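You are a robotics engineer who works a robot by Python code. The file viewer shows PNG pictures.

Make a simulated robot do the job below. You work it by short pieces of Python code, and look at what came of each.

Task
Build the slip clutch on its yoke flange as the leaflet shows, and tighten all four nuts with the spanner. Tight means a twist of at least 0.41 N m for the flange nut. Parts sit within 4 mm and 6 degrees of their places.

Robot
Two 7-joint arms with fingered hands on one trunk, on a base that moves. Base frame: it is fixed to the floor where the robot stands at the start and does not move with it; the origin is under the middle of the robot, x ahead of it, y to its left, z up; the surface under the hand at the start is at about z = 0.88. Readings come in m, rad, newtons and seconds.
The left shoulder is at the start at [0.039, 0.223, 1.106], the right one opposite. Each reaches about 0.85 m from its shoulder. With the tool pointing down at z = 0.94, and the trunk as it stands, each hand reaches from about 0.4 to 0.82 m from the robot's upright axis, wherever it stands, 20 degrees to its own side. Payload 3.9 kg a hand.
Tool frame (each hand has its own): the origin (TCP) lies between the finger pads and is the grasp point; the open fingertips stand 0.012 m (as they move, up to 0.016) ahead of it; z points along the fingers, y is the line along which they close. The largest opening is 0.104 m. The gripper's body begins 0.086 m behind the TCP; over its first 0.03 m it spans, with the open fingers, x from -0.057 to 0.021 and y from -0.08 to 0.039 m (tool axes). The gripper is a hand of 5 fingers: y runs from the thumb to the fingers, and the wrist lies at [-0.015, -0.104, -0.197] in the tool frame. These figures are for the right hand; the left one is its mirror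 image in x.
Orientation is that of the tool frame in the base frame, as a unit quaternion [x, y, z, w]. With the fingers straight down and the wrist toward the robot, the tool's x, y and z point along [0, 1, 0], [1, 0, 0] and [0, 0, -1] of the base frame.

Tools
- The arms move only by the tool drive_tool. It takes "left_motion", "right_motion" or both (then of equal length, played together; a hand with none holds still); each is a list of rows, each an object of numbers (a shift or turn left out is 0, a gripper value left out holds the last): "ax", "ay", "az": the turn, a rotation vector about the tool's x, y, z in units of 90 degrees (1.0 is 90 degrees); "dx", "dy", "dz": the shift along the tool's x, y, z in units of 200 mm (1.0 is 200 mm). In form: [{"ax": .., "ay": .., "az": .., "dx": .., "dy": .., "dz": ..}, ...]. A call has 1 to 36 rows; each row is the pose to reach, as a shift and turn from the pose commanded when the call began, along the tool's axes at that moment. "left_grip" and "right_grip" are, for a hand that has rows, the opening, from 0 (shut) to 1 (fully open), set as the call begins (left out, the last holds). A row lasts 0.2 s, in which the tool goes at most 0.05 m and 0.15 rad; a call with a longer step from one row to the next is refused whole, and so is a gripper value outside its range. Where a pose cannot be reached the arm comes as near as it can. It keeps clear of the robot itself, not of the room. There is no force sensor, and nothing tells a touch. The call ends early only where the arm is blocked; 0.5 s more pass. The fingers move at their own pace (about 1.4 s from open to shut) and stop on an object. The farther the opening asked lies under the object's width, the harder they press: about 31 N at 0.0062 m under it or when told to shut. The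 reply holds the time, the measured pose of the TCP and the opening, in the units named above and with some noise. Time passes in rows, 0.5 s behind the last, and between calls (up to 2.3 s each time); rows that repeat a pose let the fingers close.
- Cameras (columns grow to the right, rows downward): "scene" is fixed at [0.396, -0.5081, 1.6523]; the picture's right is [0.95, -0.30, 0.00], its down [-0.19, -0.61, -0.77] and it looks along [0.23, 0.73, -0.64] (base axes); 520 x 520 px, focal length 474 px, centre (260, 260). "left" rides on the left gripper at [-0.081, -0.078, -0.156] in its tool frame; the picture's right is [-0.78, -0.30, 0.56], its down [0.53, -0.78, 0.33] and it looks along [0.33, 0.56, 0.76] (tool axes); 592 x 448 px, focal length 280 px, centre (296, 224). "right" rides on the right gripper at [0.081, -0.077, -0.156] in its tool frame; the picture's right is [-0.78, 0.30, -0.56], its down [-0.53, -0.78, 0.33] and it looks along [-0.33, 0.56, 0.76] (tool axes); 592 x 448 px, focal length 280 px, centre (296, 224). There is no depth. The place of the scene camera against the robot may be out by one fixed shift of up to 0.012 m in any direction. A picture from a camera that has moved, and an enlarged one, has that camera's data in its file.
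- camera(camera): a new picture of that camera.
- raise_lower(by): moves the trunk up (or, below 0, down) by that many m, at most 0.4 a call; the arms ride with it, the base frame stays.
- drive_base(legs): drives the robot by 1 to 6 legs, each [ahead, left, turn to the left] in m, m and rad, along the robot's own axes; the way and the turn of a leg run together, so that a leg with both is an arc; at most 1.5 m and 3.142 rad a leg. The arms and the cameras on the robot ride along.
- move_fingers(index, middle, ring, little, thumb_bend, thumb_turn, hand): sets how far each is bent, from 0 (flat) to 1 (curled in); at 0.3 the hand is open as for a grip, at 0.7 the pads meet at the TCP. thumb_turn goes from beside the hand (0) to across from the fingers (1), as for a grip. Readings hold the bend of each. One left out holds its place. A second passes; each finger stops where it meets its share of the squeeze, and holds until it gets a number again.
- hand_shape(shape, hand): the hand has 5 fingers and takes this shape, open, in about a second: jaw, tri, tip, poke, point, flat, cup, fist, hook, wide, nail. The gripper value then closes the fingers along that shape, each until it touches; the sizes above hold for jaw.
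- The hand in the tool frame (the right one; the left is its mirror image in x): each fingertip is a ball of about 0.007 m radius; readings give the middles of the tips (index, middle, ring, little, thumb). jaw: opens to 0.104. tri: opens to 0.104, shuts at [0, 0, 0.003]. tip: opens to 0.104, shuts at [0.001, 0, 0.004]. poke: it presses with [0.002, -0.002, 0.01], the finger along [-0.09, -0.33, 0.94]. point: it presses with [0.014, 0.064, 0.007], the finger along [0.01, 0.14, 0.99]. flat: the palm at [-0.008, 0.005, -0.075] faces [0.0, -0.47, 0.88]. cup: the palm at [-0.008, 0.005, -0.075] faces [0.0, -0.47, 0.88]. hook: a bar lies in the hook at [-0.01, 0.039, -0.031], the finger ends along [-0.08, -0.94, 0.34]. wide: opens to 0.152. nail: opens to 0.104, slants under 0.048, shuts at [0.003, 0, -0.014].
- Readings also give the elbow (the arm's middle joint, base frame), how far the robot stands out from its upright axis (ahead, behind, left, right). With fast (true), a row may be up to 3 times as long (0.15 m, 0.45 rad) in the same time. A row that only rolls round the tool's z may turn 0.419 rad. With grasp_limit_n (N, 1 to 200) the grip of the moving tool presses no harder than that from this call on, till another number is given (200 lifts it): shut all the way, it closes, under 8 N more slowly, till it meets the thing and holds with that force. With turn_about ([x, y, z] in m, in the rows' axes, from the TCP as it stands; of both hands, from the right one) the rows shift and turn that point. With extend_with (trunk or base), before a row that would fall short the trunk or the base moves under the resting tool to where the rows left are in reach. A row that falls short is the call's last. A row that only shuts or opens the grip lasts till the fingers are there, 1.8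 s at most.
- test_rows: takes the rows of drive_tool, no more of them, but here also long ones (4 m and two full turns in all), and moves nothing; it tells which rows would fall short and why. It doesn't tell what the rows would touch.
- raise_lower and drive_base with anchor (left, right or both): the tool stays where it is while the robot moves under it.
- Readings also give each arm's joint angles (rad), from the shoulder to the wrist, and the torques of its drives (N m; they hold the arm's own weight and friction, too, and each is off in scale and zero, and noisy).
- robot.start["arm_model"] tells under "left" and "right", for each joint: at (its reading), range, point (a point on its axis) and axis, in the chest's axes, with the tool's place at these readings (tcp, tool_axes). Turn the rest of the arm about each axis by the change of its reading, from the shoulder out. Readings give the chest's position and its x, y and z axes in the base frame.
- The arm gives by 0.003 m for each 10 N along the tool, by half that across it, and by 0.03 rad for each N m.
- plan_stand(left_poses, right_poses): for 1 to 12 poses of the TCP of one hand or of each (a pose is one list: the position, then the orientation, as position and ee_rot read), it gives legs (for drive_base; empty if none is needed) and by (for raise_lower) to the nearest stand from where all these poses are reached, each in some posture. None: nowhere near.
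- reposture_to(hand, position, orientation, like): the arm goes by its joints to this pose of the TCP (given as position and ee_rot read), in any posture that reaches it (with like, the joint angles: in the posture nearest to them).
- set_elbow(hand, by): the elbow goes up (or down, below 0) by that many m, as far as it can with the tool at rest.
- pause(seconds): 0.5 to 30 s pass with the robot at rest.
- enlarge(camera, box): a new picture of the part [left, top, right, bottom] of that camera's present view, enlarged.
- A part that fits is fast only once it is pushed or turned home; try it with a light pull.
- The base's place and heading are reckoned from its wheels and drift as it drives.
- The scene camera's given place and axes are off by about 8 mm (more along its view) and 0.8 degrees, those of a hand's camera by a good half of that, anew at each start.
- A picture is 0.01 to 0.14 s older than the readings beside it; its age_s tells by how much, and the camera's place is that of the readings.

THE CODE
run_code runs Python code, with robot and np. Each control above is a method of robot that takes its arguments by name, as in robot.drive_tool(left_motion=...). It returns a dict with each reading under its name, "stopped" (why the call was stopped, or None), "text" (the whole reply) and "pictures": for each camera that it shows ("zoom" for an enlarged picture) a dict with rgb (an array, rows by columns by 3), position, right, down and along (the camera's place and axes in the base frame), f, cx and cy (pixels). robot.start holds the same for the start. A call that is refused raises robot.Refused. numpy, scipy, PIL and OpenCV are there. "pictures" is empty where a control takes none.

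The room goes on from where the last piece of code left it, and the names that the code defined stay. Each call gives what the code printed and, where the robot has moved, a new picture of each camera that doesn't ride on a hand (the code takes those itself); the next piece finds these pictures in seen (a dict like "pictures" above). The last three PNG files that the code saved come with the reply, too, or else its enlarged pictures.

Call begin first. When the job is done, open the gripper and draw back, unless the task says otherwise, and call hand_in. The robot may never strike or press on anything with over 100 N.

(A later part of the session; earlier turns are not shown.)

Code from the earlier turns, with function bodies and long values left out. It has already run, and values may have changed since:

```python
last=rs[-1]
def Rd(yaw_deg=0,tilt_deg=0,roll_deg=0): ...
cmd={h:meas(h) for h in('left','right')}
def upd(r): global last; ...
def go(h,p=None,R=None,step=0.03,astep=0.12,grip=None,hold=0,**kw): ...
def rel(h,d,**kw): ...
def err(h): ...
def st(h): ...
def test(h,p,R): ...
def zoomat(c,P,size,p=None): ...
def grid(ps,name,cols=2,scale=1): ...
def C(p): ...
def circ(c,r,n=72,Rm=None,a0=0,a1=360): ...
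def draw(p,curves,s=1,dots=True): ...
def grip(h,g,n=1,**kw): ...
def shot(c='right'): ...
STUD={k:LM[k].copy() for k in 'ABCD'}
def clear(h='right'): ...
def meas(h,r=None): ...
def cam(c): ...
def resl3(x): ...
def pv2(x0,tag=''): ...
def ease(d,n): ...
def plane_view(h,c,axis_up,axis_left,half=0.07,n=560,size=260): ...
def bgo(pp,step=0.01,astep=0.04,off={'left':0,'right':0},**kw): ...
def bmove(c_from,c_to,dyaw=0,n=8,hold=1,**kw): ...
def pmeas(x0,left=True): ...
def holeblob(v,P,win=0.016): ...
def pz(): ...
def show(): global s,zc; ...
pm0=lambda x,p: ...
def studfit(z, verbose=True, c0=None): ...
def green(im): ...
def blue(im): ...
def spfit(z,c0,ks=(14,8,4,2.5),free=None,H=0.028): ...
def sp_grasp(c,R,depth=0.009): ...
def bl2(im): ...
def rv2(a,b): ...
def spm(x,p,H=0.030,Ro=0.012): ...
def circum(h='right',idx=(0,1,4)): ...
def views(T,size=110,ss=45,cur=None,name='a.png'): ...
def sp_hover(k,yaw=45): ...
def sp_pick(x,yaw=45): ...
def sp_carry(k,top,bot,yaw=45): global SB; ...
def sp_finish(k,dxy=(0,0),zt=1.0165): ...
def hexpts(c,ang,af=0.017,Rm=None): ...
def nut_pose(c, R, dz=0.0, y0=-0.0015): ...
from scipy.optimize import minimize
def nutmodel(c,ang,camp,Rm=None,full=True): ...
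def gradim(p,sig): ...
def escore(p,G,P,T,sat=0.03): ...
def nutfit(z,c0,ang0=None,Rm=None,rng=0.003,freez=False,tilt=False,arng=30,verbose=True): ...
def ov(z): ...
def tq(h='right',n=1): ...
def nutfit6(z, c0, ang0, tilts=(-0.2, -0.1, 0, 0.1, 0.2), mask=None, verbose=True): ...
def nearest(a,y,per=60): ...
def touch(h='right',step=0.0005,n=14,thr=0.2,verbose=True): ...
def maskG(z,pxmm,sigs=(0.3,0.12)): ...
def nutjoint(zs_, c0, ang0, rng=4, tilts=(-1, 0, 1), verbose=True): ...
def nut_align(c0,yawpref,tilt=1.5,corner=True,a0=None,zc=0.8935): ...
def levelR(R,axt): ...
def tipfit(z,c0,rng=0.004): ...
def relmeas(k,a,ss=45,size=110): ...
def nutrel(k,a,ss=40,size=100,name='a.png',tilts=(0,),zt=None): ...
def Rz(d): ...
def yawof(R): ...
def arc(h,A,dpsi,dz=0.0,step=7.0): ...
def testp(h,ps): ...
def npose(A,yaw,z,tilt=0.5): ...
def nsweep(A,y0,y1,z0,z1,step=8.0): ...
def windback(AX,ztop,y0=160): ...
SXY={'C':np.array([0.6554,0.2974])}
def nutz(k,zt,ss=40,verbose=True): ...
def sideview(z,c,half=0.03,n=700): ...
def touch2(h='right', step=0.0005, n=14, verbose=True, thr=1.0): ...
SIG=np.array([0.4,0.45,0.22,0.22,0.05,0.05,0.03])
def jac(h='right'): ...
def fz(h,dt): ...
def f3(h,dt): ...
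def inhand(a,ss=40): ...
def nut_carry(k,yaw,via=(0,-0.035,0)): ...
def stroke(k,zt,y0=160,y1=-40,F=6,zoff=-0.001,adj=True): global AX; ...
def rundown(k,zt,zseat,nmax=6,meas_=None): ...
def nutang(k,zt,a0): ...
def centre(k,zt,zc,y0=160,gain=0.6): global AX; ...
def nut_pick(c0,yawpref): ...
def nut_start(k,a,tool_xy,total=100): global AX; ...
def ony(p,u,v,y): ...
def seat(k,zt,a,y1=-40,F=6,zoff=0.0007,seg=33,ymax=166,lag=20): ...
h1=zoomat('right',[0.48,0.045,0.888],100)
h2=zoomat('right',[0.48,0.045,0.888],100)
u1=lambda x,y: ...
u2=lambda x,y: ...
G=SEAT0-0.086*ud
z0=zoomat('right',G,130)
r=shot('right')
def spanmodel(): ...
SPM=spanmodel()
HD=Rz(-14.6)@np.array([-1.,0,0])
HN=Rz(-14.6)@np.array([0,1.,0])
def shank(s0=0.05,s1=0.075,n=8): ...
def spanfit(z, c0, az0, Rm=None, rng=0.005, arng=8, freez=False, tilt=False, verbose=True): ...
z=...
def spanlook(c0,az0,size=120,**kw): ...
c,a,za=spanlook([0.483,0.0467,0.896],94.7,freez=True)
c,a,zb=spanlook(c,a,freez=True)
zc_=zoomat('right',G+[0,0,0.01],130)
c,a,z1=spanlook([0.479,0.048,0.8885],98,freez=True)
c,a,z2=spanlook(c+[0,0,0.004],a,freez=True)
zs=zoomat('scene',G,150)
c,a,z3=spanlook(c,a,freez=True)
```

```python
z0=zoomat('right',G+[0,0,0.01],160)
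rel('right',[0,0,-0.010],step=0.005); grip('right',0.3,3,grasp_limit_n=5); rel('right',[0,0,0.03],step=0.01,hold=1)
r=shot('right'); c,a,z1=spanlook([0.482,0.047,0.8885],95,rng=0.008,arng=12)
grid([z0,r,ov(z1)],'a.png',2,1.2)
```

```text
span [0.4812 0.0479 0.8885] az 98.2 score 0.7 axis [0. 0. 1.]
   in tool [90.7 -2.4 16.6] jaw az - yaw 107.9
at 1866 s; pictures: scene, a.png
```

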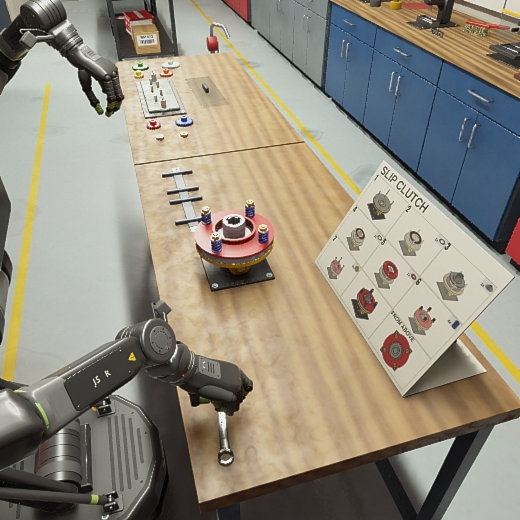

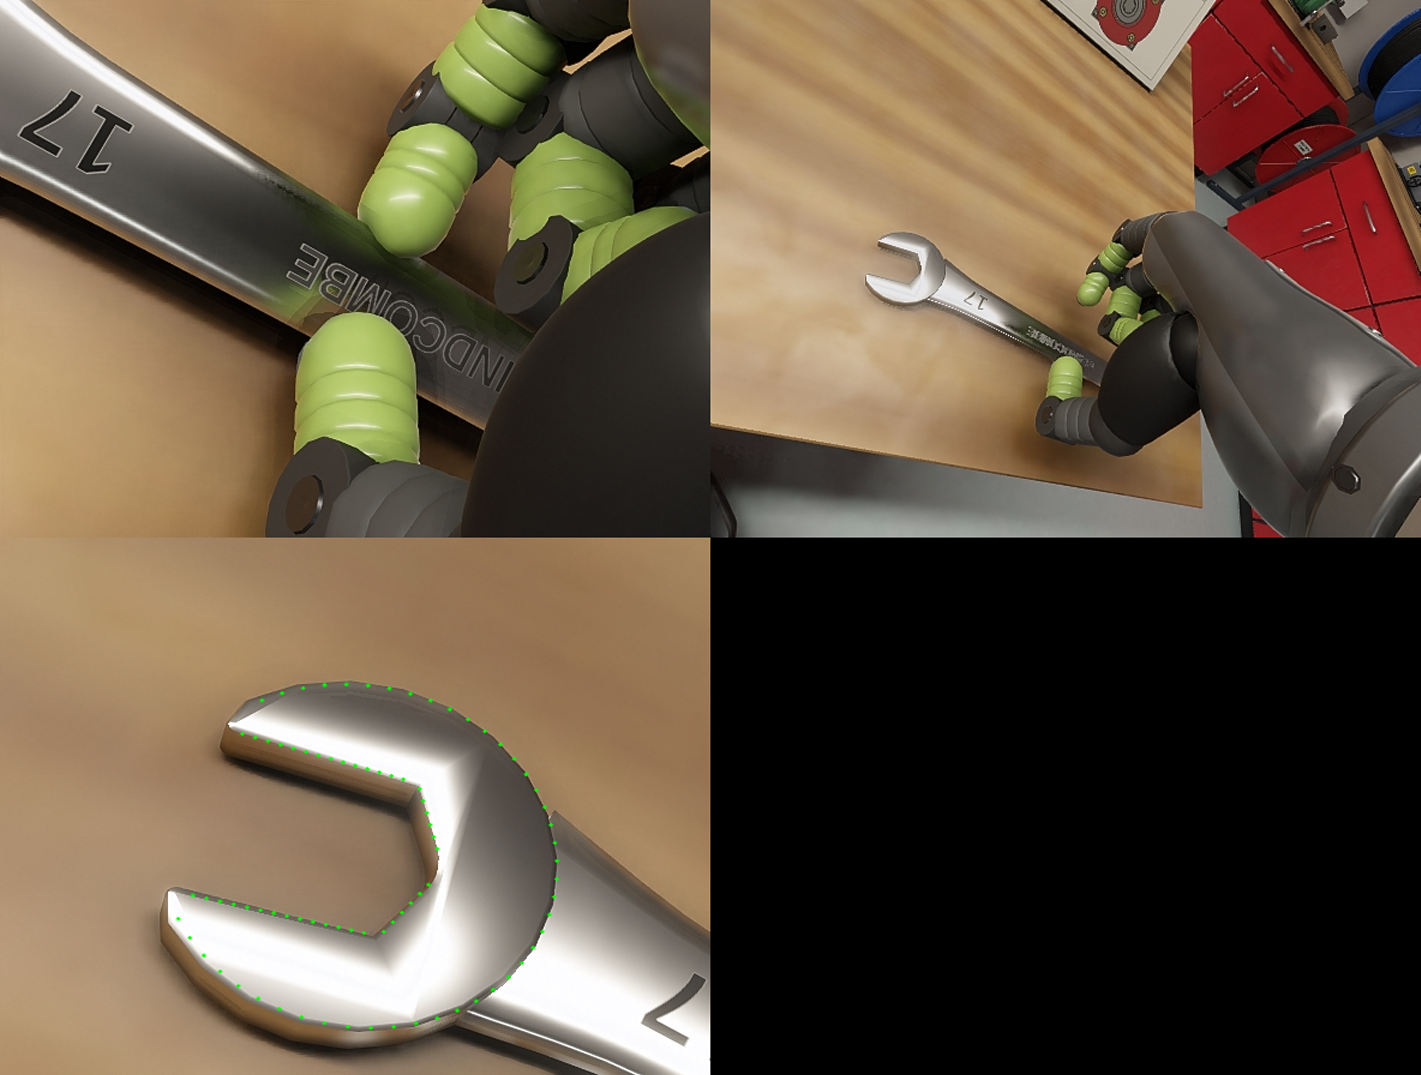

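```python
def span_nail(c,a,s=0.078,tilt=-2.5,F=5,press=0.0006):
    haz=a-14.6; ud=np.array([np.cos(np.radians(haz)),np.sin(np.radians(haz)),0]); G=c-s*ud; R=Rd(haz-90,tilt)
    T=np.array(last['right_fingertips']); mid=(T[0]+T[4])/2; e=err('right')[0]/1000*0.6
    tp=G-R@mid-e
    go('right',np.r_[tp[:2],0.89],R,step=0.01,hold=1); go('right',np.r_[tp[:2],0.8765],R,step=0.005,hold=2)
    ok=touch2(n=14,step=0.0005,thr=1.8,verbose=False); rel('right',[0,0,-press]); st('right'); print(ok,tq(),np.array(last['right_fingertips'])[[0,4]].tolist())
    grip('right',0.0,1,grasp_limit_n=F); grip('right',0.0,2); print(np.array(last['right_fingertips'])[[0,4]].tolist())
    return G
G=span_nail(c,a)
z0=zoomat('right',G,100)
rel('right',[0,0,0.012],step=0.006,hold=2); print(np.array(last['right_fingertips'])[[0,4]].tolist())
c,a,z1=spanlook(c+[0,0,0.008],a,size=140,freez=True,tilt=True,rng=0.007); z1b=zoomat('right',G+[0,0,0.01],100); zs=zoomat('scene',G,150)
grid([z0,z1b,ov(z1),zs],'a.png',2,1.2)
```

```text
right p [ 0.475  -0.0307  0.873 ] err mm [0.9 0.3 1.6] deg [0.24 0.3  0.11] w 0.0313 q [ 0.91  1.34 -1.44  2.03  0.48 -0.83  1.27] t 1874.0
True [ 7.12  7.58  5.77 -0.02 -0.16 -0.02  0.09] [[0.002, 0.023, -0.0148], [0.0018, -0.0234, -0.0141]]
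[[0.004, 0.0107, -0.0137], [0.003, -0.0187, -0.0146]]
[[0.004, 0.0107, -0.0137], [0.003, -0.0187, -0.0146]]
span [0.4751 0.0466 0.8982] az 98.2 score 0.7 axis [ 0.005 -0.016  1.   ]
   in tool [ 79.9  -6.6 -15.9] jaw az - yaw 104.6
at 1877 s; pictures: scene, a.png
```

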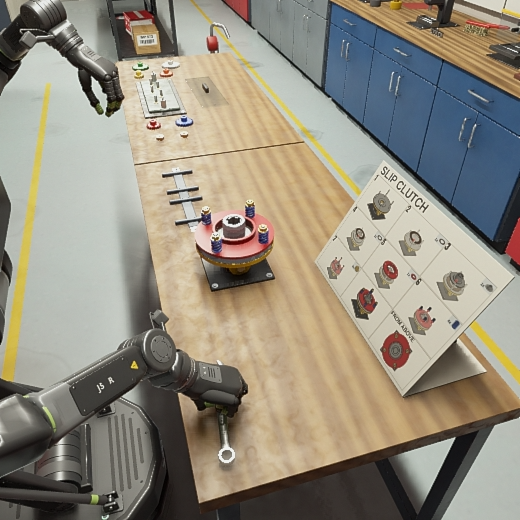

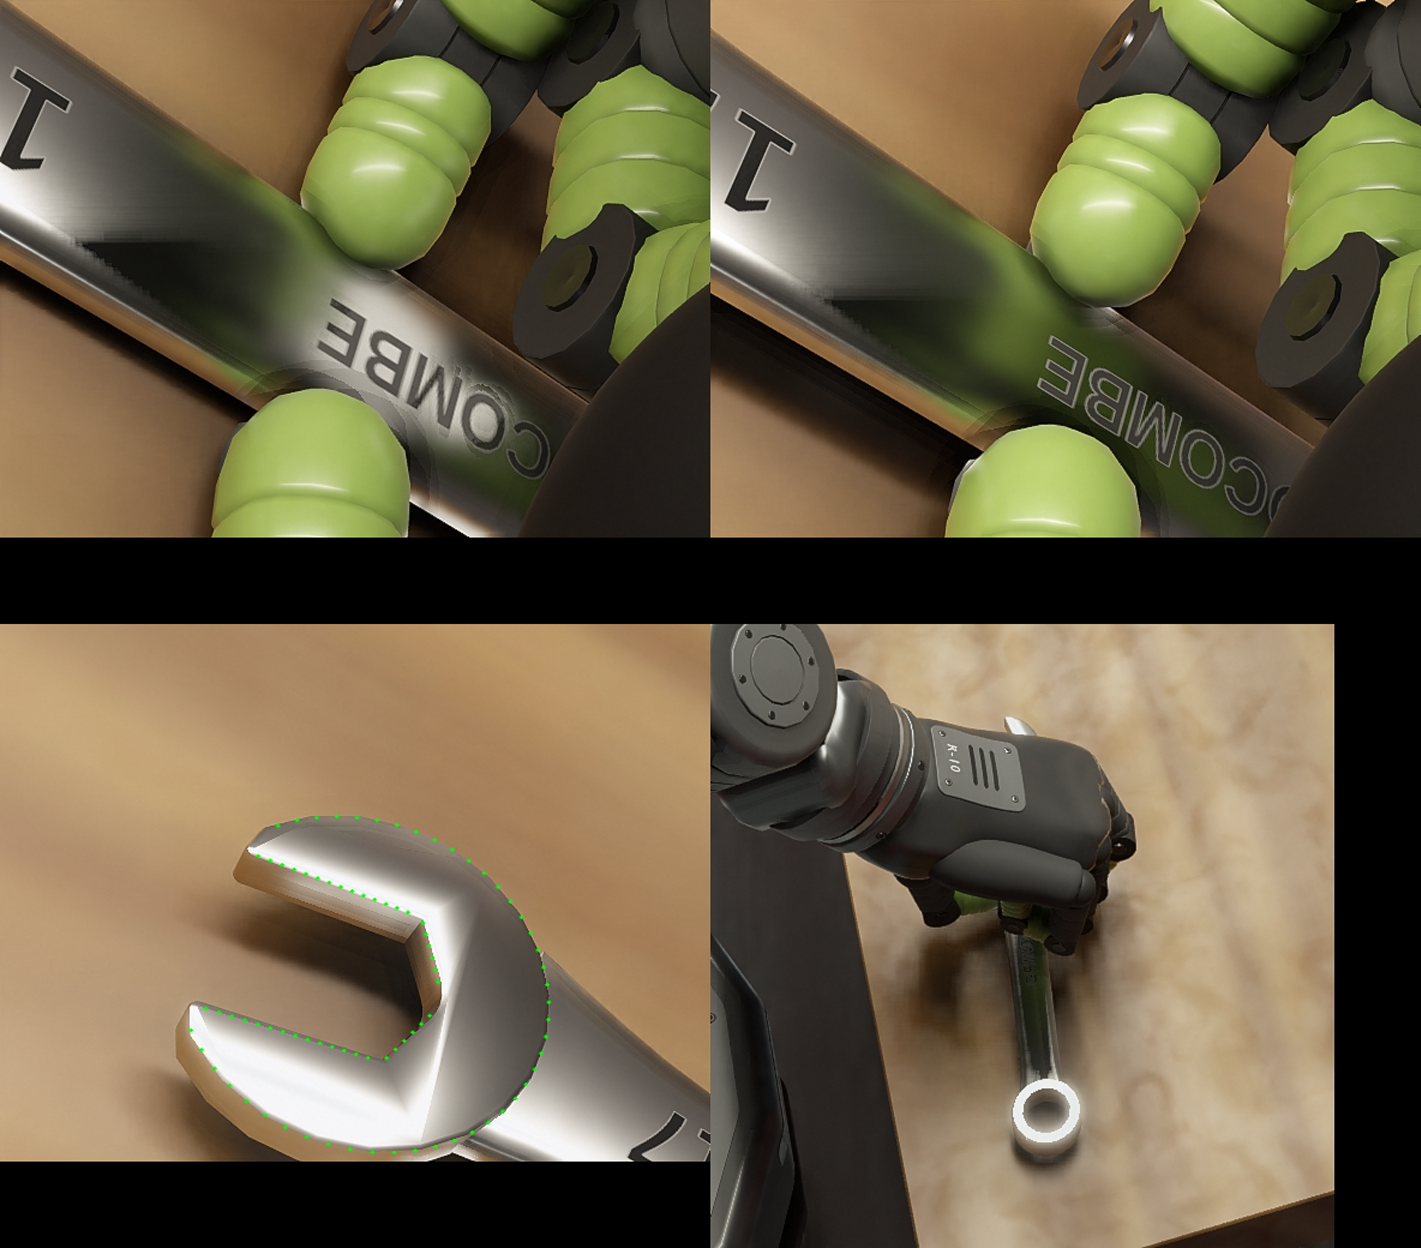

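```python
ims=[]
for i in range(4):
    upd(robot.pause(seconds=3)); c,a,z1=spanlook(c,a,size=140,freez=True,tilt=True,rng=0.004,arng=4); ims.append(ov(z1))
    p,Rr=meas('right')
    if abs((Rr.T@(c-p))[2]+0.016)>0.008: break
zs=zoomat('scene',G,150); print(np.array(last['right_fingertips'])[[0,4]].tolist())
grid(ims+[zs],'a.png',3,0.85)
```

```text
span [0.4754 0.0466 0.898 ] az 98.8 score 0.7 axis [ 0.002 -0.024  1.   ]
   in tool [ 79.8  -6.4 -15.8] jaw az - yaw 105.1
span [0.4744 0.0467 0.8984] az 100.2 score 0.71 axis [-0.01  -0.043  0.999]
   in tool [ 79.8  -7.4 -16.3] jaw az - yaw 106.6
span [0.4741 0.0469 0.8988] az 99.5 score 0.72 axis [-0.007 -0.024  1.   ]
   in tool [ 79.9  -7.7 -16.8] jaw az - yaw 105.8
span [0.474  0.0469 0.8989] az 99.5 score 0.71 axis [-0.006 -0.023  1.   ]
   in tool [ 80.   -7.7 -16.8] jaw az - yaw 105.8
[[0.004, 0.0107, -0.0137], [0.003, -0.0187, -0.0146]]
at 1889 s; pictures: scene, a.png
```

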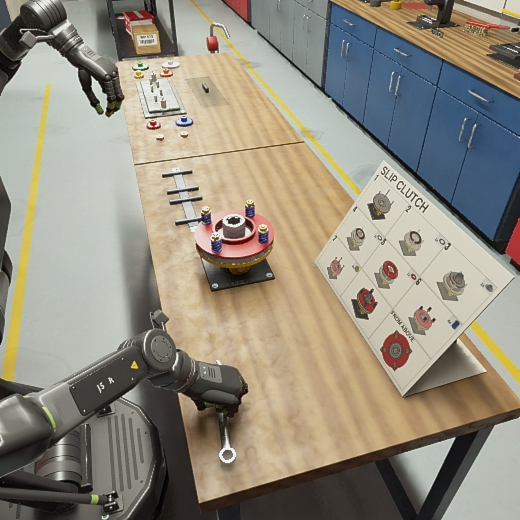

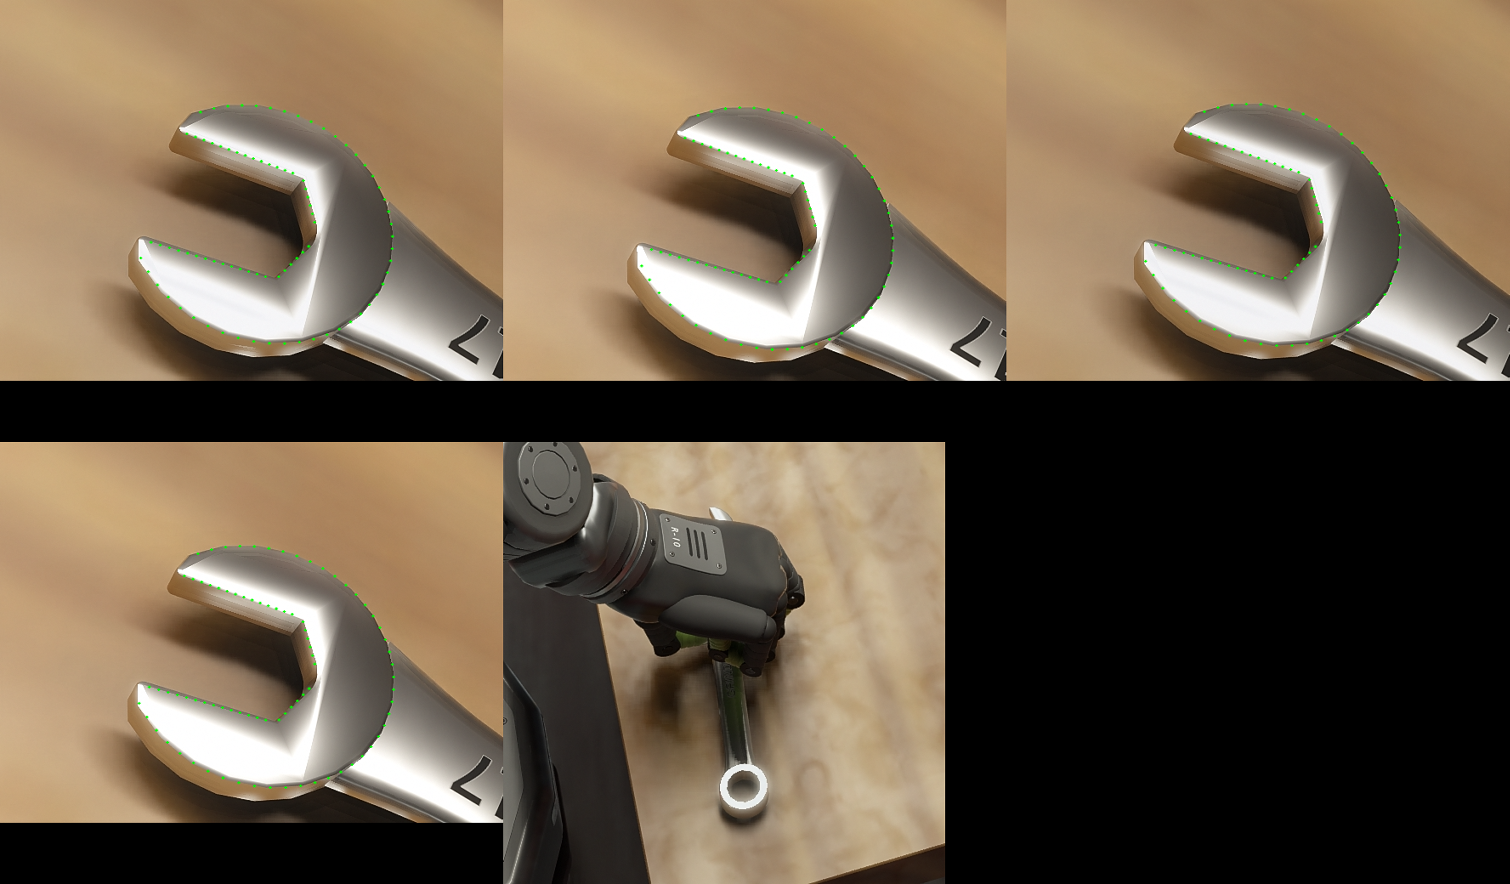

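```python
grip('right',0.0,1,grasp_limit_n=12); grip('right',0.0,3); print(np.array(last['right_fingertips'])[[0,4]].tolist())
ims=[]
def spanhand(size=140,**kw):
    global SPT,SPA
    p,Rr=meas('right'); o=dict(freez=True,tilt=True,rng=0.005,arng=4); o.update(kw)
    c,a,z=spanlook(p+Rr@SPT,yawof(Rr)+SPA,size=size,**o); SPT=Rr.T@(c-p); SPA=(a-yawof(Rr))%360; return c,a,z
SPT=np.array([0.080,-0.0077,-0.0168]); SPA=105.8
c,a,z1=spanhand(); ims.append(ov(z1))
rel('right',[0.04,0,0.003],step=0.02); go('right',None,Rz(25)@cmd['right'][1],astep=0.09,hold=2)
c,a,z1=spanhand(); ims.append(ov(z1))
go('right',None,Rz(-25)@cmd['right'][1],astep=0.09); rel('right',[0.02,0.03,0],step=0.02,hold=2)
c,a,z1=spanhand(); ims.append(ov(z1))
upd(robot.pause(seconds=6)); c,a,z1=spanhand(); ims.append(ov(z1)); p,Rr=meas('right')
ims.append(zoomat('right',p+[0,0,0.014],100)); ims.append(zoomat('scene',p,150)); print(np.array(last['right_fingertips'])[[0,4]].tolist())
grid(ims,'a.png',3,0.85)
```

```text
[[0.004, 0.0107, -0.0137], [0.003, -0.0187, -0.0146]]
span [0.474  0.0469 0.8989] az 99.5 score 0.72 axis [-0.007 -0.024  1.   ]
   in tool [ 80.   -7.8 -16.8] jaw az - yaw 105.8
span [0.4827 0.0419 0.9002] az 125.0 score 0.75 axis [-0.011 -0.044  0.999]
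   in tool [ 81.1  -6.3 -15. ] jaw az - yaw 106.6
span [0.5341 0.0788 0.9032] az 99.7 score 0.71 axis [-0.011 -0.025  1.   ]
   in tool [ 80.5  -7.9 -16.8] jaw az - yaw 106.2
span [0.5343 0.0788 0.9026] az 100.0 score 0.71 axis [-0.016 -0.033  0.999]
   in tool [ 80.4  -7.6 -16.4] jaw az - yaw 106.4
[[0.004, 0.0107, -0.0137], [0.003, -0.0187, -0.0146]]
at 1902 s; pictures: scene, a.png
```

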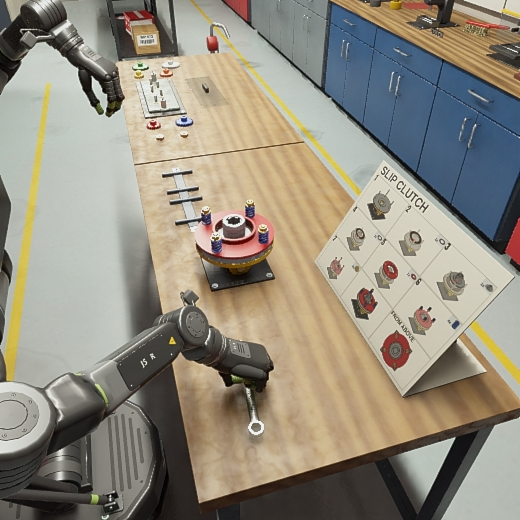

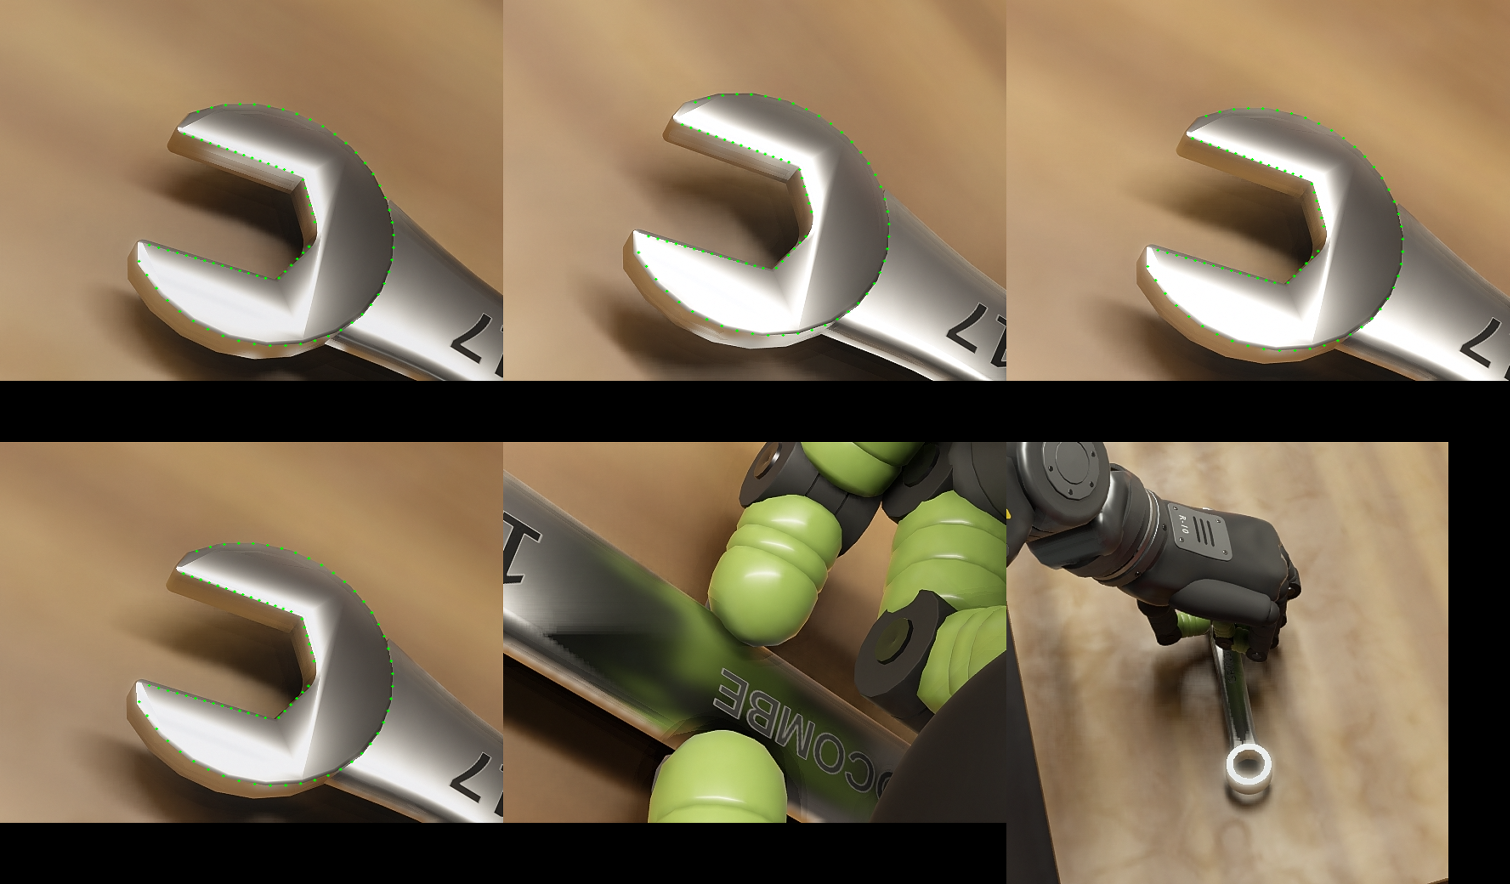

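```python
NZ={k:STUD[k][2]-0.0013 for k in 'ABCD'}; NA={'A':1.5,'B':34.5,'C':19.0,'D':13.3}
TILT=-2.5
def spose(seat,jaz,tilt=None):
    R=Rd(jaz-SPA,TILT if tilt is None else tilt); return np.array(seat)-R@SPT,R
def udir(az): return np.array([np.cos(np.radians(az)),np.sin(np.radians(az)),0])
SPT=np.array([0.0805,-0.0070,-0.0152])
go('right',np.r_[cmd['right'][0][:2],1.05],step=0.02,hold=1); c,a,z1=spanhand()
k='D'; jaz=133.3
seat_=np.r_[STUD[k][:2],NZ[k]+0.02]-0.03*udir(jaz); p,R=spose(seat_,jaz)
print(test('right',p,R)[:100]); 
go('right',[p[0],p[1]-0.04,1.05],R,step=0.02,astep=0.08); go('right',p,R,step=0.01,hold=2); st('right'); print(clear())
c,a,z1=spanhand(); zs=zoomat('scene',seat_,90); r=shot('right')
grid([ov(z1),zs,r],'a.png',2,1.2)
```

```text
span [0.5406 0.0793 1.0594] az 97.3 score 0.75 axis [-0.136 -0.012  0.991]
   in tool [ 80.9  -2.9 -11.9] jaw az - yaw 103.7
every row is in reach
right fingertips at the last pose, as now bent (base frame): [[0.616, 0.218, 1
right p [0.6083 0.2102 1.0358] err mm [-0.5  1.2 -1.6] deg [-0.24  0.01 -0.12] w 0.0105 q [ 1.39  0.7  -1.35  1.71  1.11 -1.07  0.53] t 1908.9
0.25558448278640644
span [0.5627 0.2771 1.0505] az 136.7 score 0.77 axis [-0.015 -0.023  1.   ]
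   in tool [ 80.6  -6.2 -15.2] jaw az - yaw 107.2
at 1909 s; pictures: scene, a.png
```

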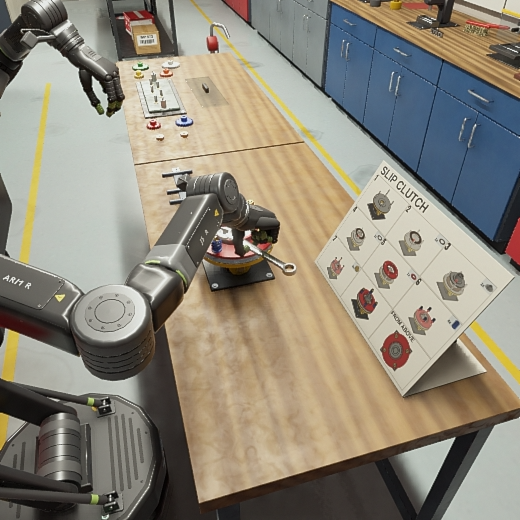

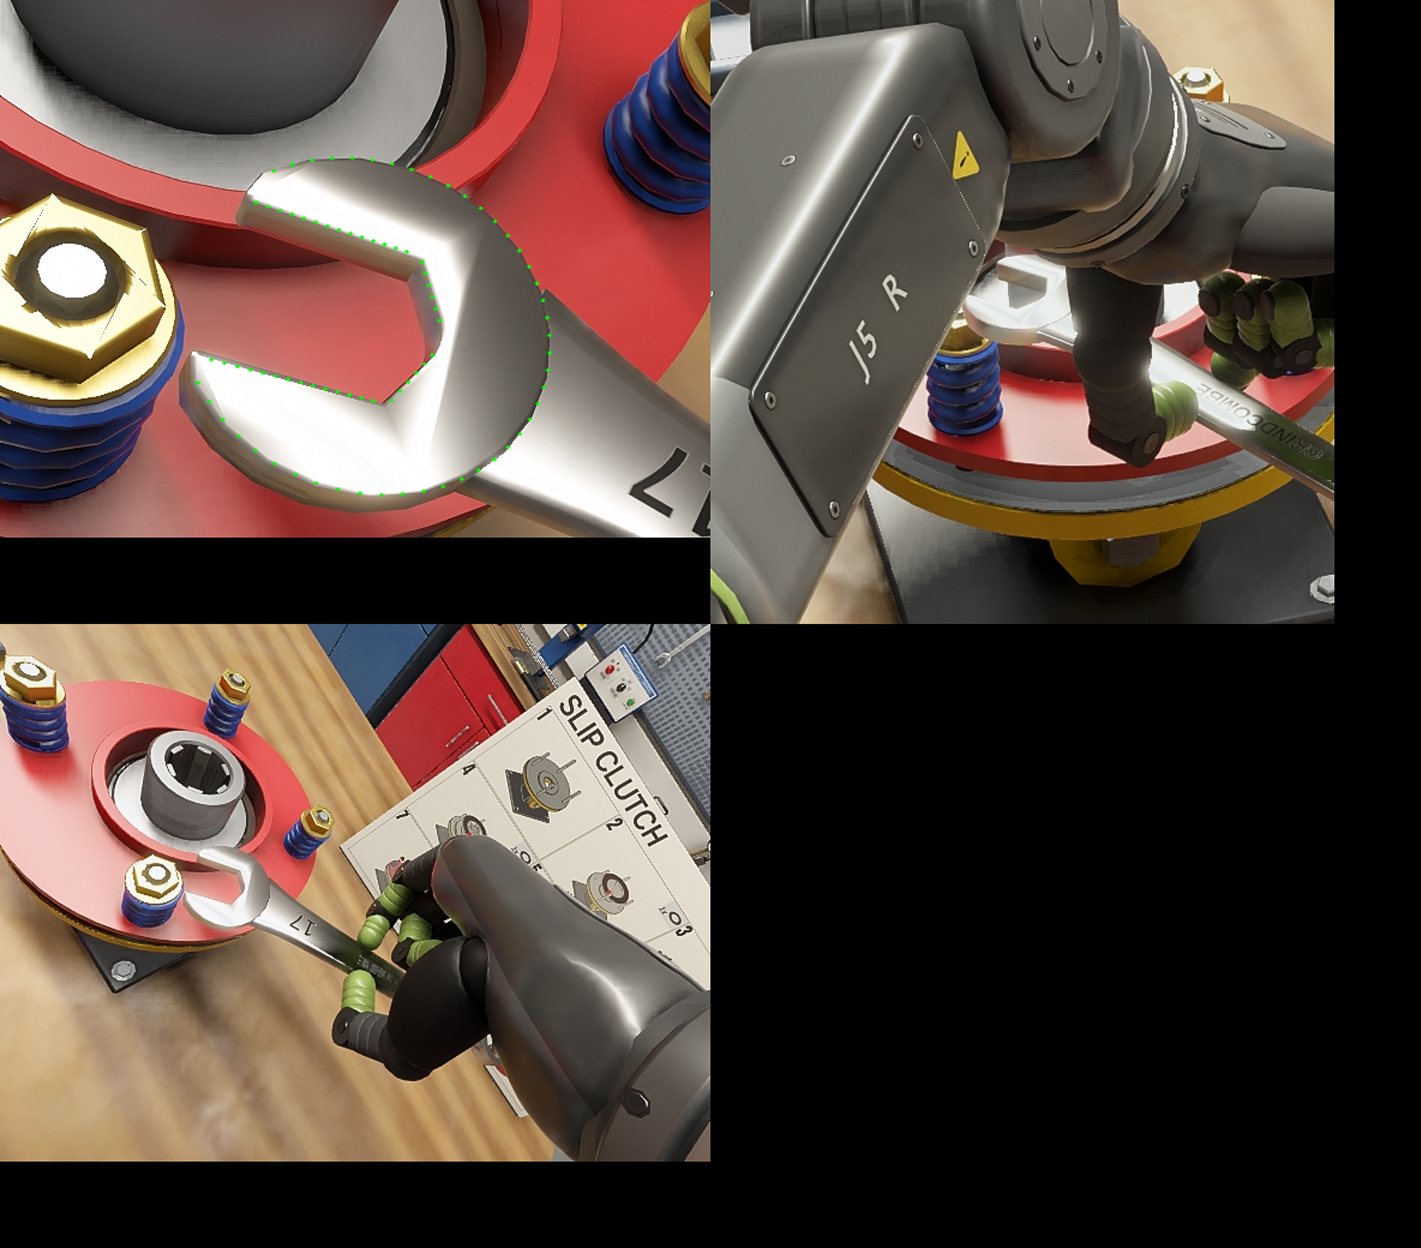

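```python
import inspect
print(SIG, SPT, SPA, TILT)
print(last.keys())
c,a,z=spanhand()
v=shot('right')
from PIL import Image
Image.fromarray(ov(z)).save('a.png'); Image.fromarray(np.array(v['rgb']).astype(np.uint8)).save('b.png')
s=cam('scene'); Image.fromarray(np.array(s['rgb']).astype(np.uint8)).save('c.png')
```

```text
[0.4  0.45 0.22 0.22 0.05 0.05 0.03] [ 0.0806 -0.0062 -0.0152] 107.2111942618264 -2.5
dict_keys(['stopped', 'text', 't', 'left_position', 'left_ee_rot', 'left_width', 'left_shape', 'left_bend', 'left_fingertips', 'left_joint angles', 'left_joint torques', 'left_elbow', 'right_position', 'right_ee_rot', 'right_width', 'right_shape', 'right_bend', 'right_fingertips', 'right_joint angles', 'right_joint torques', 'right_elbow', "right joints allow a turn about the tool's z of", 'trunk travel left (down, up)', 'robot x, y, heading', 'stands out', 'chest position', 'chest axes', 'pictures'])
span [0.5632 0.2772 1.0494] az 136.1 score 0.78 axis [-0.031 -0.027  0.999]
   in tool [ 80.5  -5.7 -14.1] jaw az - yaw 106.6
at 1909 s; pictures: a.png, b.png, c.png
```

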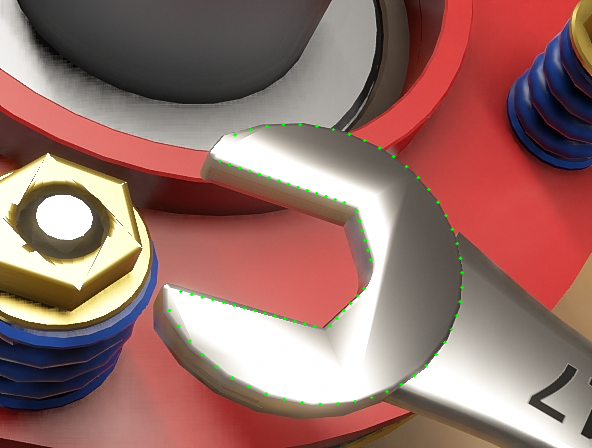

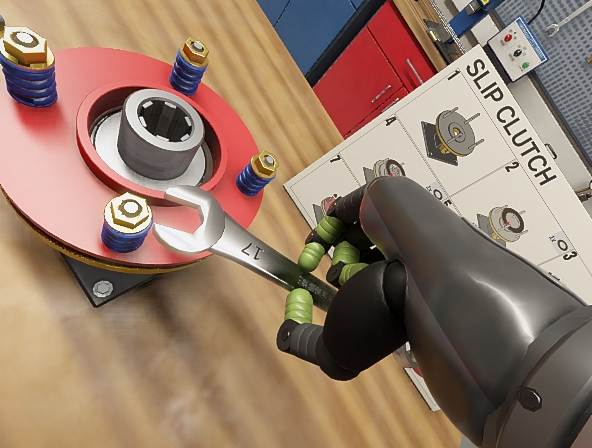

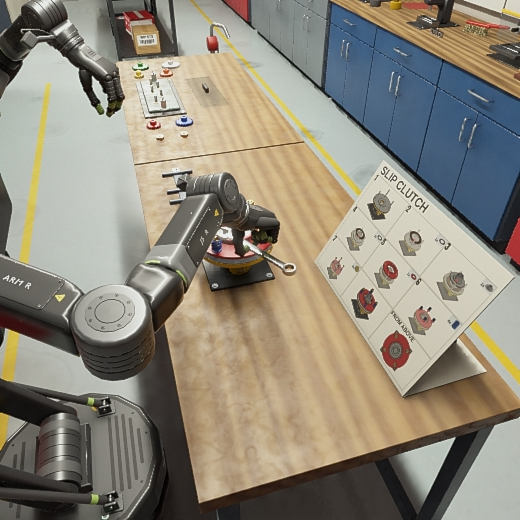

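```python
SPT=np.array([0.0806,-0.0061,-0.015]); SPA=106.8
def jawnut(k,a0,size=130,zs=None,show=True):
    p,Rr=meas('right'); c0=p+Rr@SPT; az0=yawof(Rr)+SPA
    n0=np.r_[STUD[k][:2],NZ[k]]
    z=zoomat('right',(c0+n0)/2,size)
    c,a,Rt=spanfit(z,c0,az0,rng=0.003,arng=4,verbose=False); o1=z['ov']
    n,an,_=nutfit(z,n0,a0,rng=0.0036,arng=15,verbose=False); o2=z['ov']
    u=udir(a); v=udir(a+90); d=n-c
    print('jaw',c.round(4),round(a,1),'nut',n.round(4),round(an%60,1),'| along',round(d@u*1000,1),'lat',round(d@v*1000,2),'dang',round((an-a+30)%60-30,1),'in tool',(Rr.T@(c-p)*1000).round(1),round((a-yawof(Rr))%360,1))
    return c,a,n,an,draw(z,[o1,o2])
print(udir(0))
jaz=133.3; k='D'
seat=np.r_[STUD[k][:2],1.0300]-0.028*udir(jaz)
p,R=spose(seat,jaz); print(p,cmd['right'][0],err('right'))
go('right',p,R,step=0.005,hold=2); st('right'); print(clear())
c,a,n,an,im=jawnut('D',13.3); Image.fromarray(im).save('a.png')
zs=zoomat('scene',STUD['D'],70); Image.fromarray(np.array(zs['rgb']).astype(np.uint8)).save('b.png')
```

```text
[1. 0. 0.]
[0.6065 0.21   1.0153] [0.6088 0.209  1.0374] (array([-0.4973,  1.2334, -1.6216]), array([-0.2411,  0.0075, -0.1176]))
right p [0.6062 0.2102 1.0135] err mm [-0.3  0.2 -1.8] deg [-0.18  0.05 -0.26] w 0.0105 q [ 1.36  0.7  -1.39  1.72  1.03 -1.06  0.62] t 1910.4
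0.236405446401855
jaw [0.5651 0.2793 1.028 ] 132.6 nut [0.5479 0.2997 1.0292] 10.4 | along 26.7 lat -1.11 dang -2.2 in tool [ 80.1  -5.7 -15. ] 106.3
at 1910 s; pictures: scene, a.png, b.png
```

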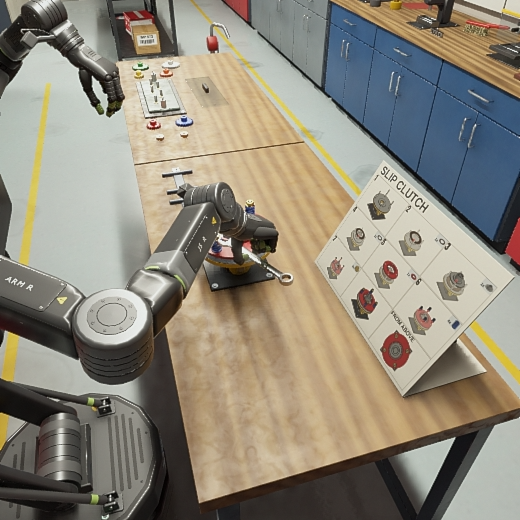

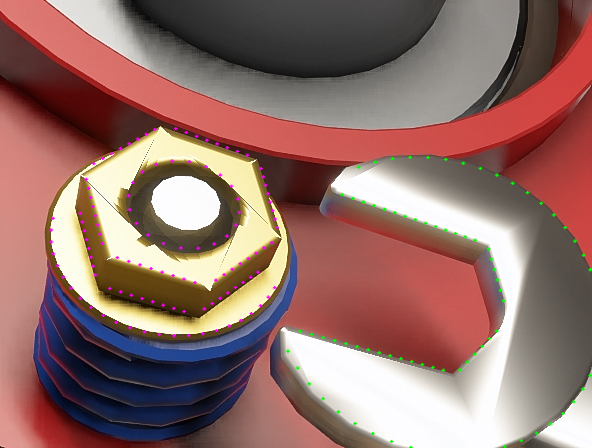

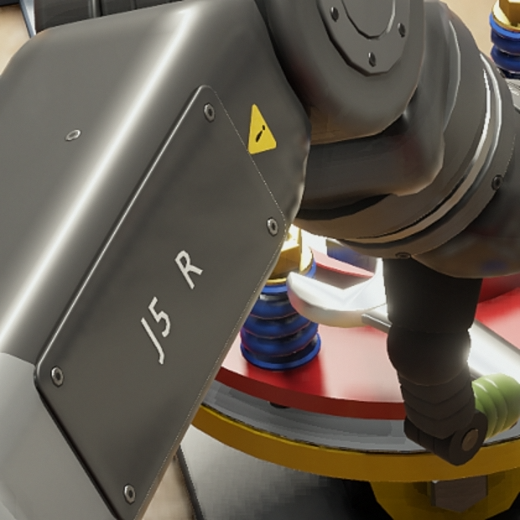

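```python
def jmove(c,a,dal=0,dlat=0,dang=0,dz=0,step=0.002,hold=2):
    p0,R0=cmd['right']; s=p0+R0@SPT
    s2=s+udir(a)*dal/1000+udir(a+90)*dlat/1000+[0,0,dz/1000]; R=Rz(dang)@R0
    return go('right',s2-R@SPT,R,step=step,hold=hold)
def sv(im,n='a.png'): Image.fromarray(np.array(im).astype(np.uint8)).save(n)
jmove(c,a,dal=10.7,dlat=-1.1,dang=-1.5,dz=1.5); st('right')
c,a,n,an,im=jawnut('D',11); sv(im)
c,a,n,an,im=jawnut('D',11,size=110)
zs=zoomat('scene',STUD['D'],50); sv(zs['rgb'],'b.png'); print(tq())
```

```text
right p [0.5982 0.2186 1.0143] err mm [-0.1  1.1 -2.5] deg [ 0.11  0.03 -0.25] w 0.0105 q [ 1.35  0.7  -1.38  1.76  1.   -1.08  0.69] t 1912.1
jaw [0.5569 0.2871 1.0292] 132.5 nut [0.5465 0.2999 1.0292] 11.3 | along 16.5 lat -1.01 dang -1.2 in tool [ 79.5  -8.2 -15.1] 107.8
jaw [0.557  0.2871 1.0292] 132.6 nut [0.5464 0.3001 1.0292] 11.2 | along 16.7 lat -1.01 dang -1.4 in tool [ 79.5  -8.1 -15.1] 107.9
[16.26  1.12  8.48  0.24 -0.13  0.63  0.15]
at 1912 s; pictures: scene, a.png, b.png
```

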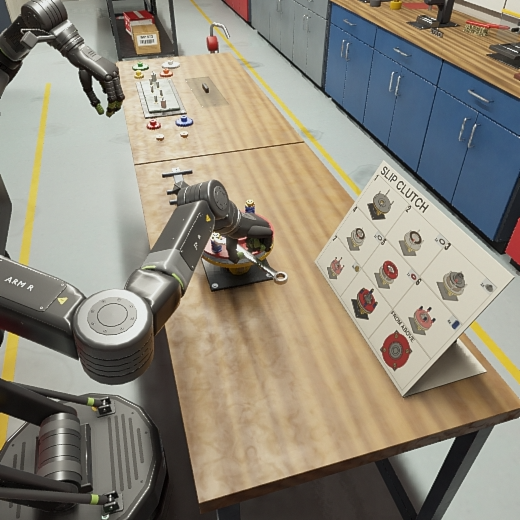

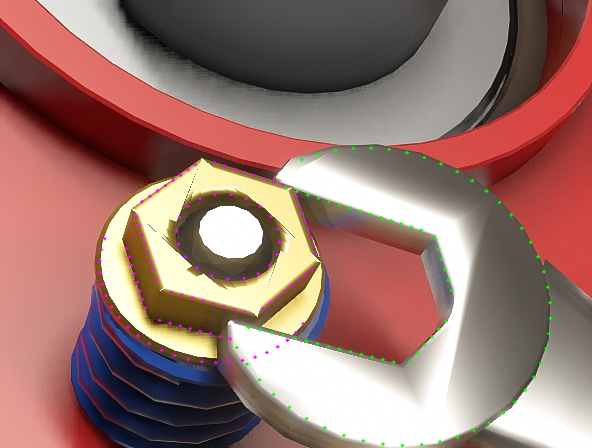

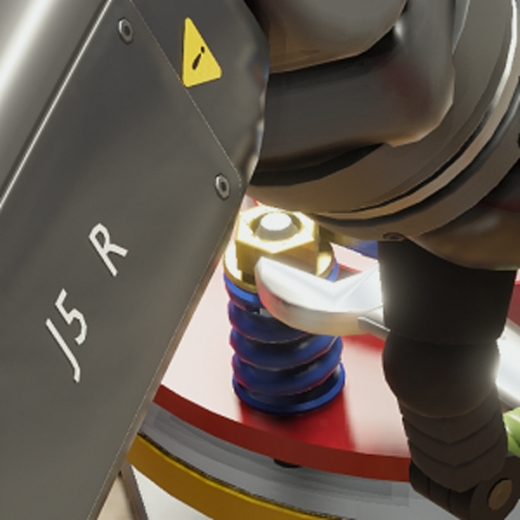

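```python
zs=zoomat('scene',STUD['D']+[0.006,-0.006,-0.004],36)
ns,ans,_=nutfit(zs,np.r_[SXY['D'],NZ['D']],11,rng=0.003,arng=8); o2=zs['ov']
# predicted jaw in the scene for several true height offsets
zw=zoomat('right',(c+n)/2,110); cw=C(zw)['position']
ims=[]
for dz in (-0.003,0,0.003):
    ct=c+(c-cw)/(c-cw)[2]*dz
    P=SPM[0]@Rz(a).T+ct-n+ns
    ims.append(draw(zs,[P,o2]))
sv(np.hstack(ims),'b.png')
c2,a2,Rt=spanfit(zw,c,a,freez=True,tilt=True,rng=0.001,arng=0); sv(ov(zw))
nn=nutfit(zw,n,11,freez=True,rng=0.001,arng=0)
print(last['right_fingertips'])
```

```text
nut [0.5452 0.2992 1.0292] ang 7.7 score 0.43 axis [0. 0. 1.]
span [0.5566 0.2869 1.0296] az 132.0 score 0.7 axis [-0.022 -0.042  0.999]
nut [0.546  0.2995 1.0306] ang 10.5 score 0.68 axis [0. 0. 1.]
[[0.0029, 0.011, -0.0129], [-0.0073, -0.0031, -0.0524], [-0.0256, -0.0056, -0.0612], [-0.0364, -0.0074, -0.0672], [0.0028, -0.0186, -0.0148]]
at 1912 s; pictures: b.png, a.png
```

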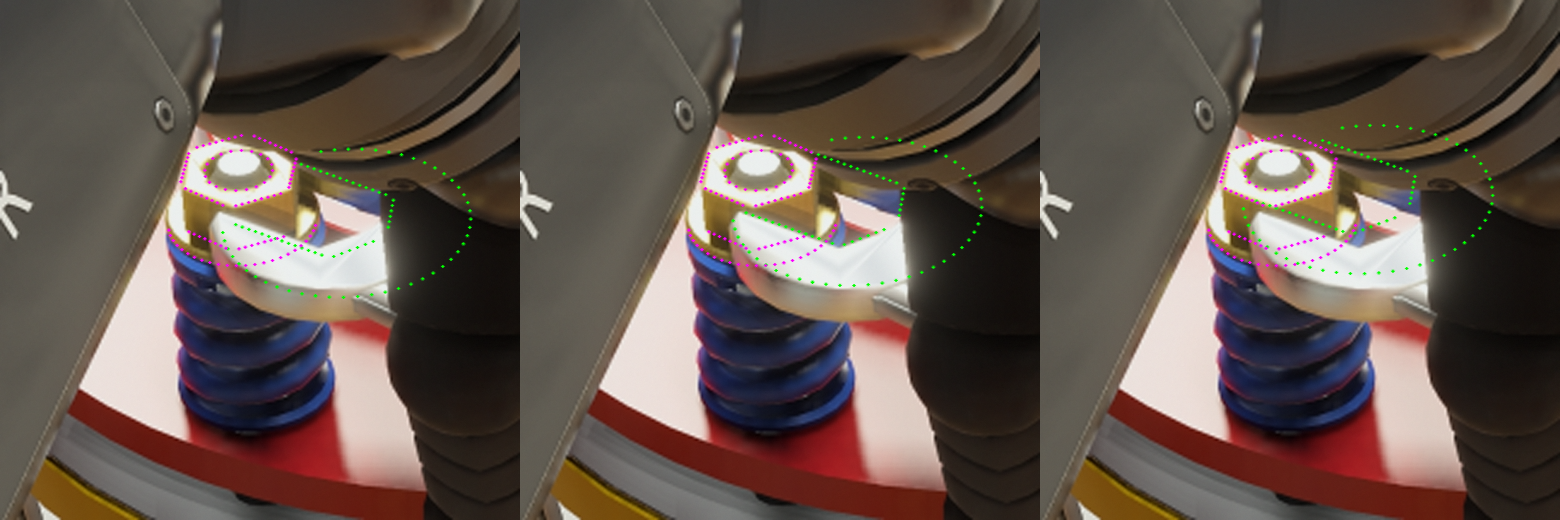

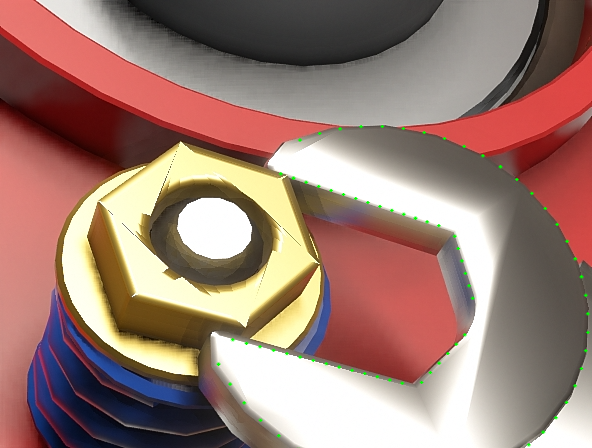

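```python
t0=tq()
jmove(c,a,dal=6,dlat=-0.5,dang=-1.0,dz=0.7); st('right'); print(f3('right',tq()-t0).round(1))
c,a,n,an,im=jawnut('D',11,size=110); sv(im)
jmove(c,a,dal=5,dlat=0,dang=0); st('right'); print(f3('right',tq()-t0).round(1))
c,a,n,an,im=jawnut('D',11,size=110); sv(im,'b.png')
```

```text
right p [0.5934 0.221  1.0164] err mm [ 0.1 -0.6 -1.1] deg [-0.    0.26 -0.17] w 0.0076 q [ 1.35  0.7  -1.38  1.78  0.98 -1.11  0.74] t 1913.7
[ 0.8 -0.5  0.3]
jaw [0.552  0.2912 1.0313] 130.9 nut [0.5469 0.2997 1.0292] 12.1 | along 9.8 lat -1.73 dang 1.2 in tool [ 81.   -9.  -15.1] 107.0
right p [0.5905 0.2241 1.0162] err mm [ 0.4 -1.3 -1.3] deg [-0.01  0.26 -0.07] w 0.0087 q [ 1.35  0.69 -1.38  1.8   0.97 -1.11  0.75] t 1915.2
[-0.2  0.5  0.7]
jaw [0.5501 0.2943 1.0311] 130.6 nut [0.5479 0.2995 1.0292] 11.1 | along 5.4 lat -1.78 dang 0.5 in tool [ 80.6  -7.9 -15.1] 106.7
at 1915 s; pictures: scene, a.png, b.png
```

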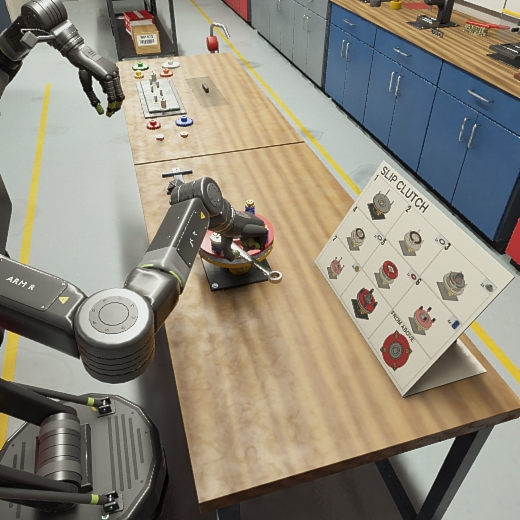

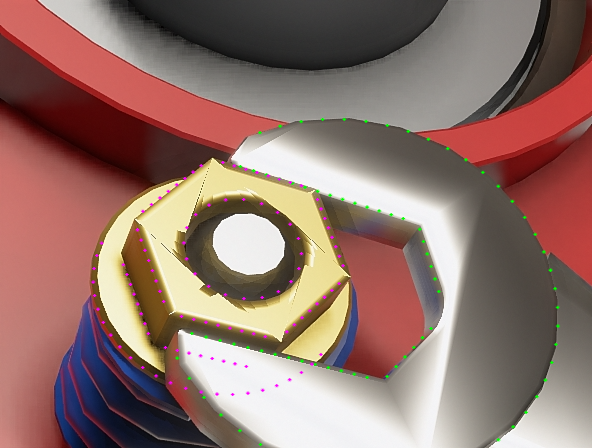

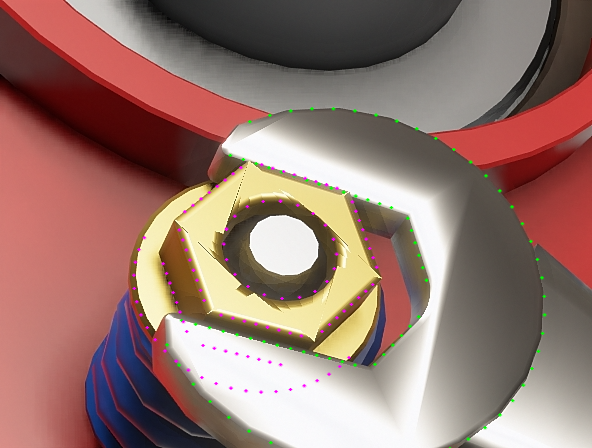

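```python
jmove(c,a,dal=4.8,dlat=0,dang=0,dz=0.5); st('right'); print(f3('right',tq()-t0).round(1))
c,a,n,an,im=jawnut('D',11,size=110); sv(im)
zs=zoomat('scene',STUD['D']+[0.006,-0.006,-0.004],45); sv(zs['rgb'],'b.png')
print(last['right_fingertips'],last['right_bend'])
```

```text
right p [0.586  0.2281 1.0171] err mm [-0.9 -0.9 -0.9] deg [-0.01  0.26 -0.07] w 0.0076 q [ 1.35  0.69 -1.38  1.81  0.96 -1.13  0.76] t 1916.8
[ 0.4 -1.2  0.7]
jaw [0.5463 0.2973 1.032 ] 131.4 nut [0.5472 0.2991 1.0292] 9.9 | along 0.7 lat -1.89 dang -1.5 in tool [ 79.3  -7.7 -15.1] 107.5
[[0.0037, 0.0095, -0.0106], [-0.0085, -0.003, -0.0564], [-0.0247, -0.0045, -0.0631], [-0.0365, -0.0053, -0.0674], [0.0009, -0.0157, -0.0157]] [0.74, 0.99, 1.0, 1.0, 0.5, 1.0]
at 1917 s; pictures: scene, a.png, b.png
```

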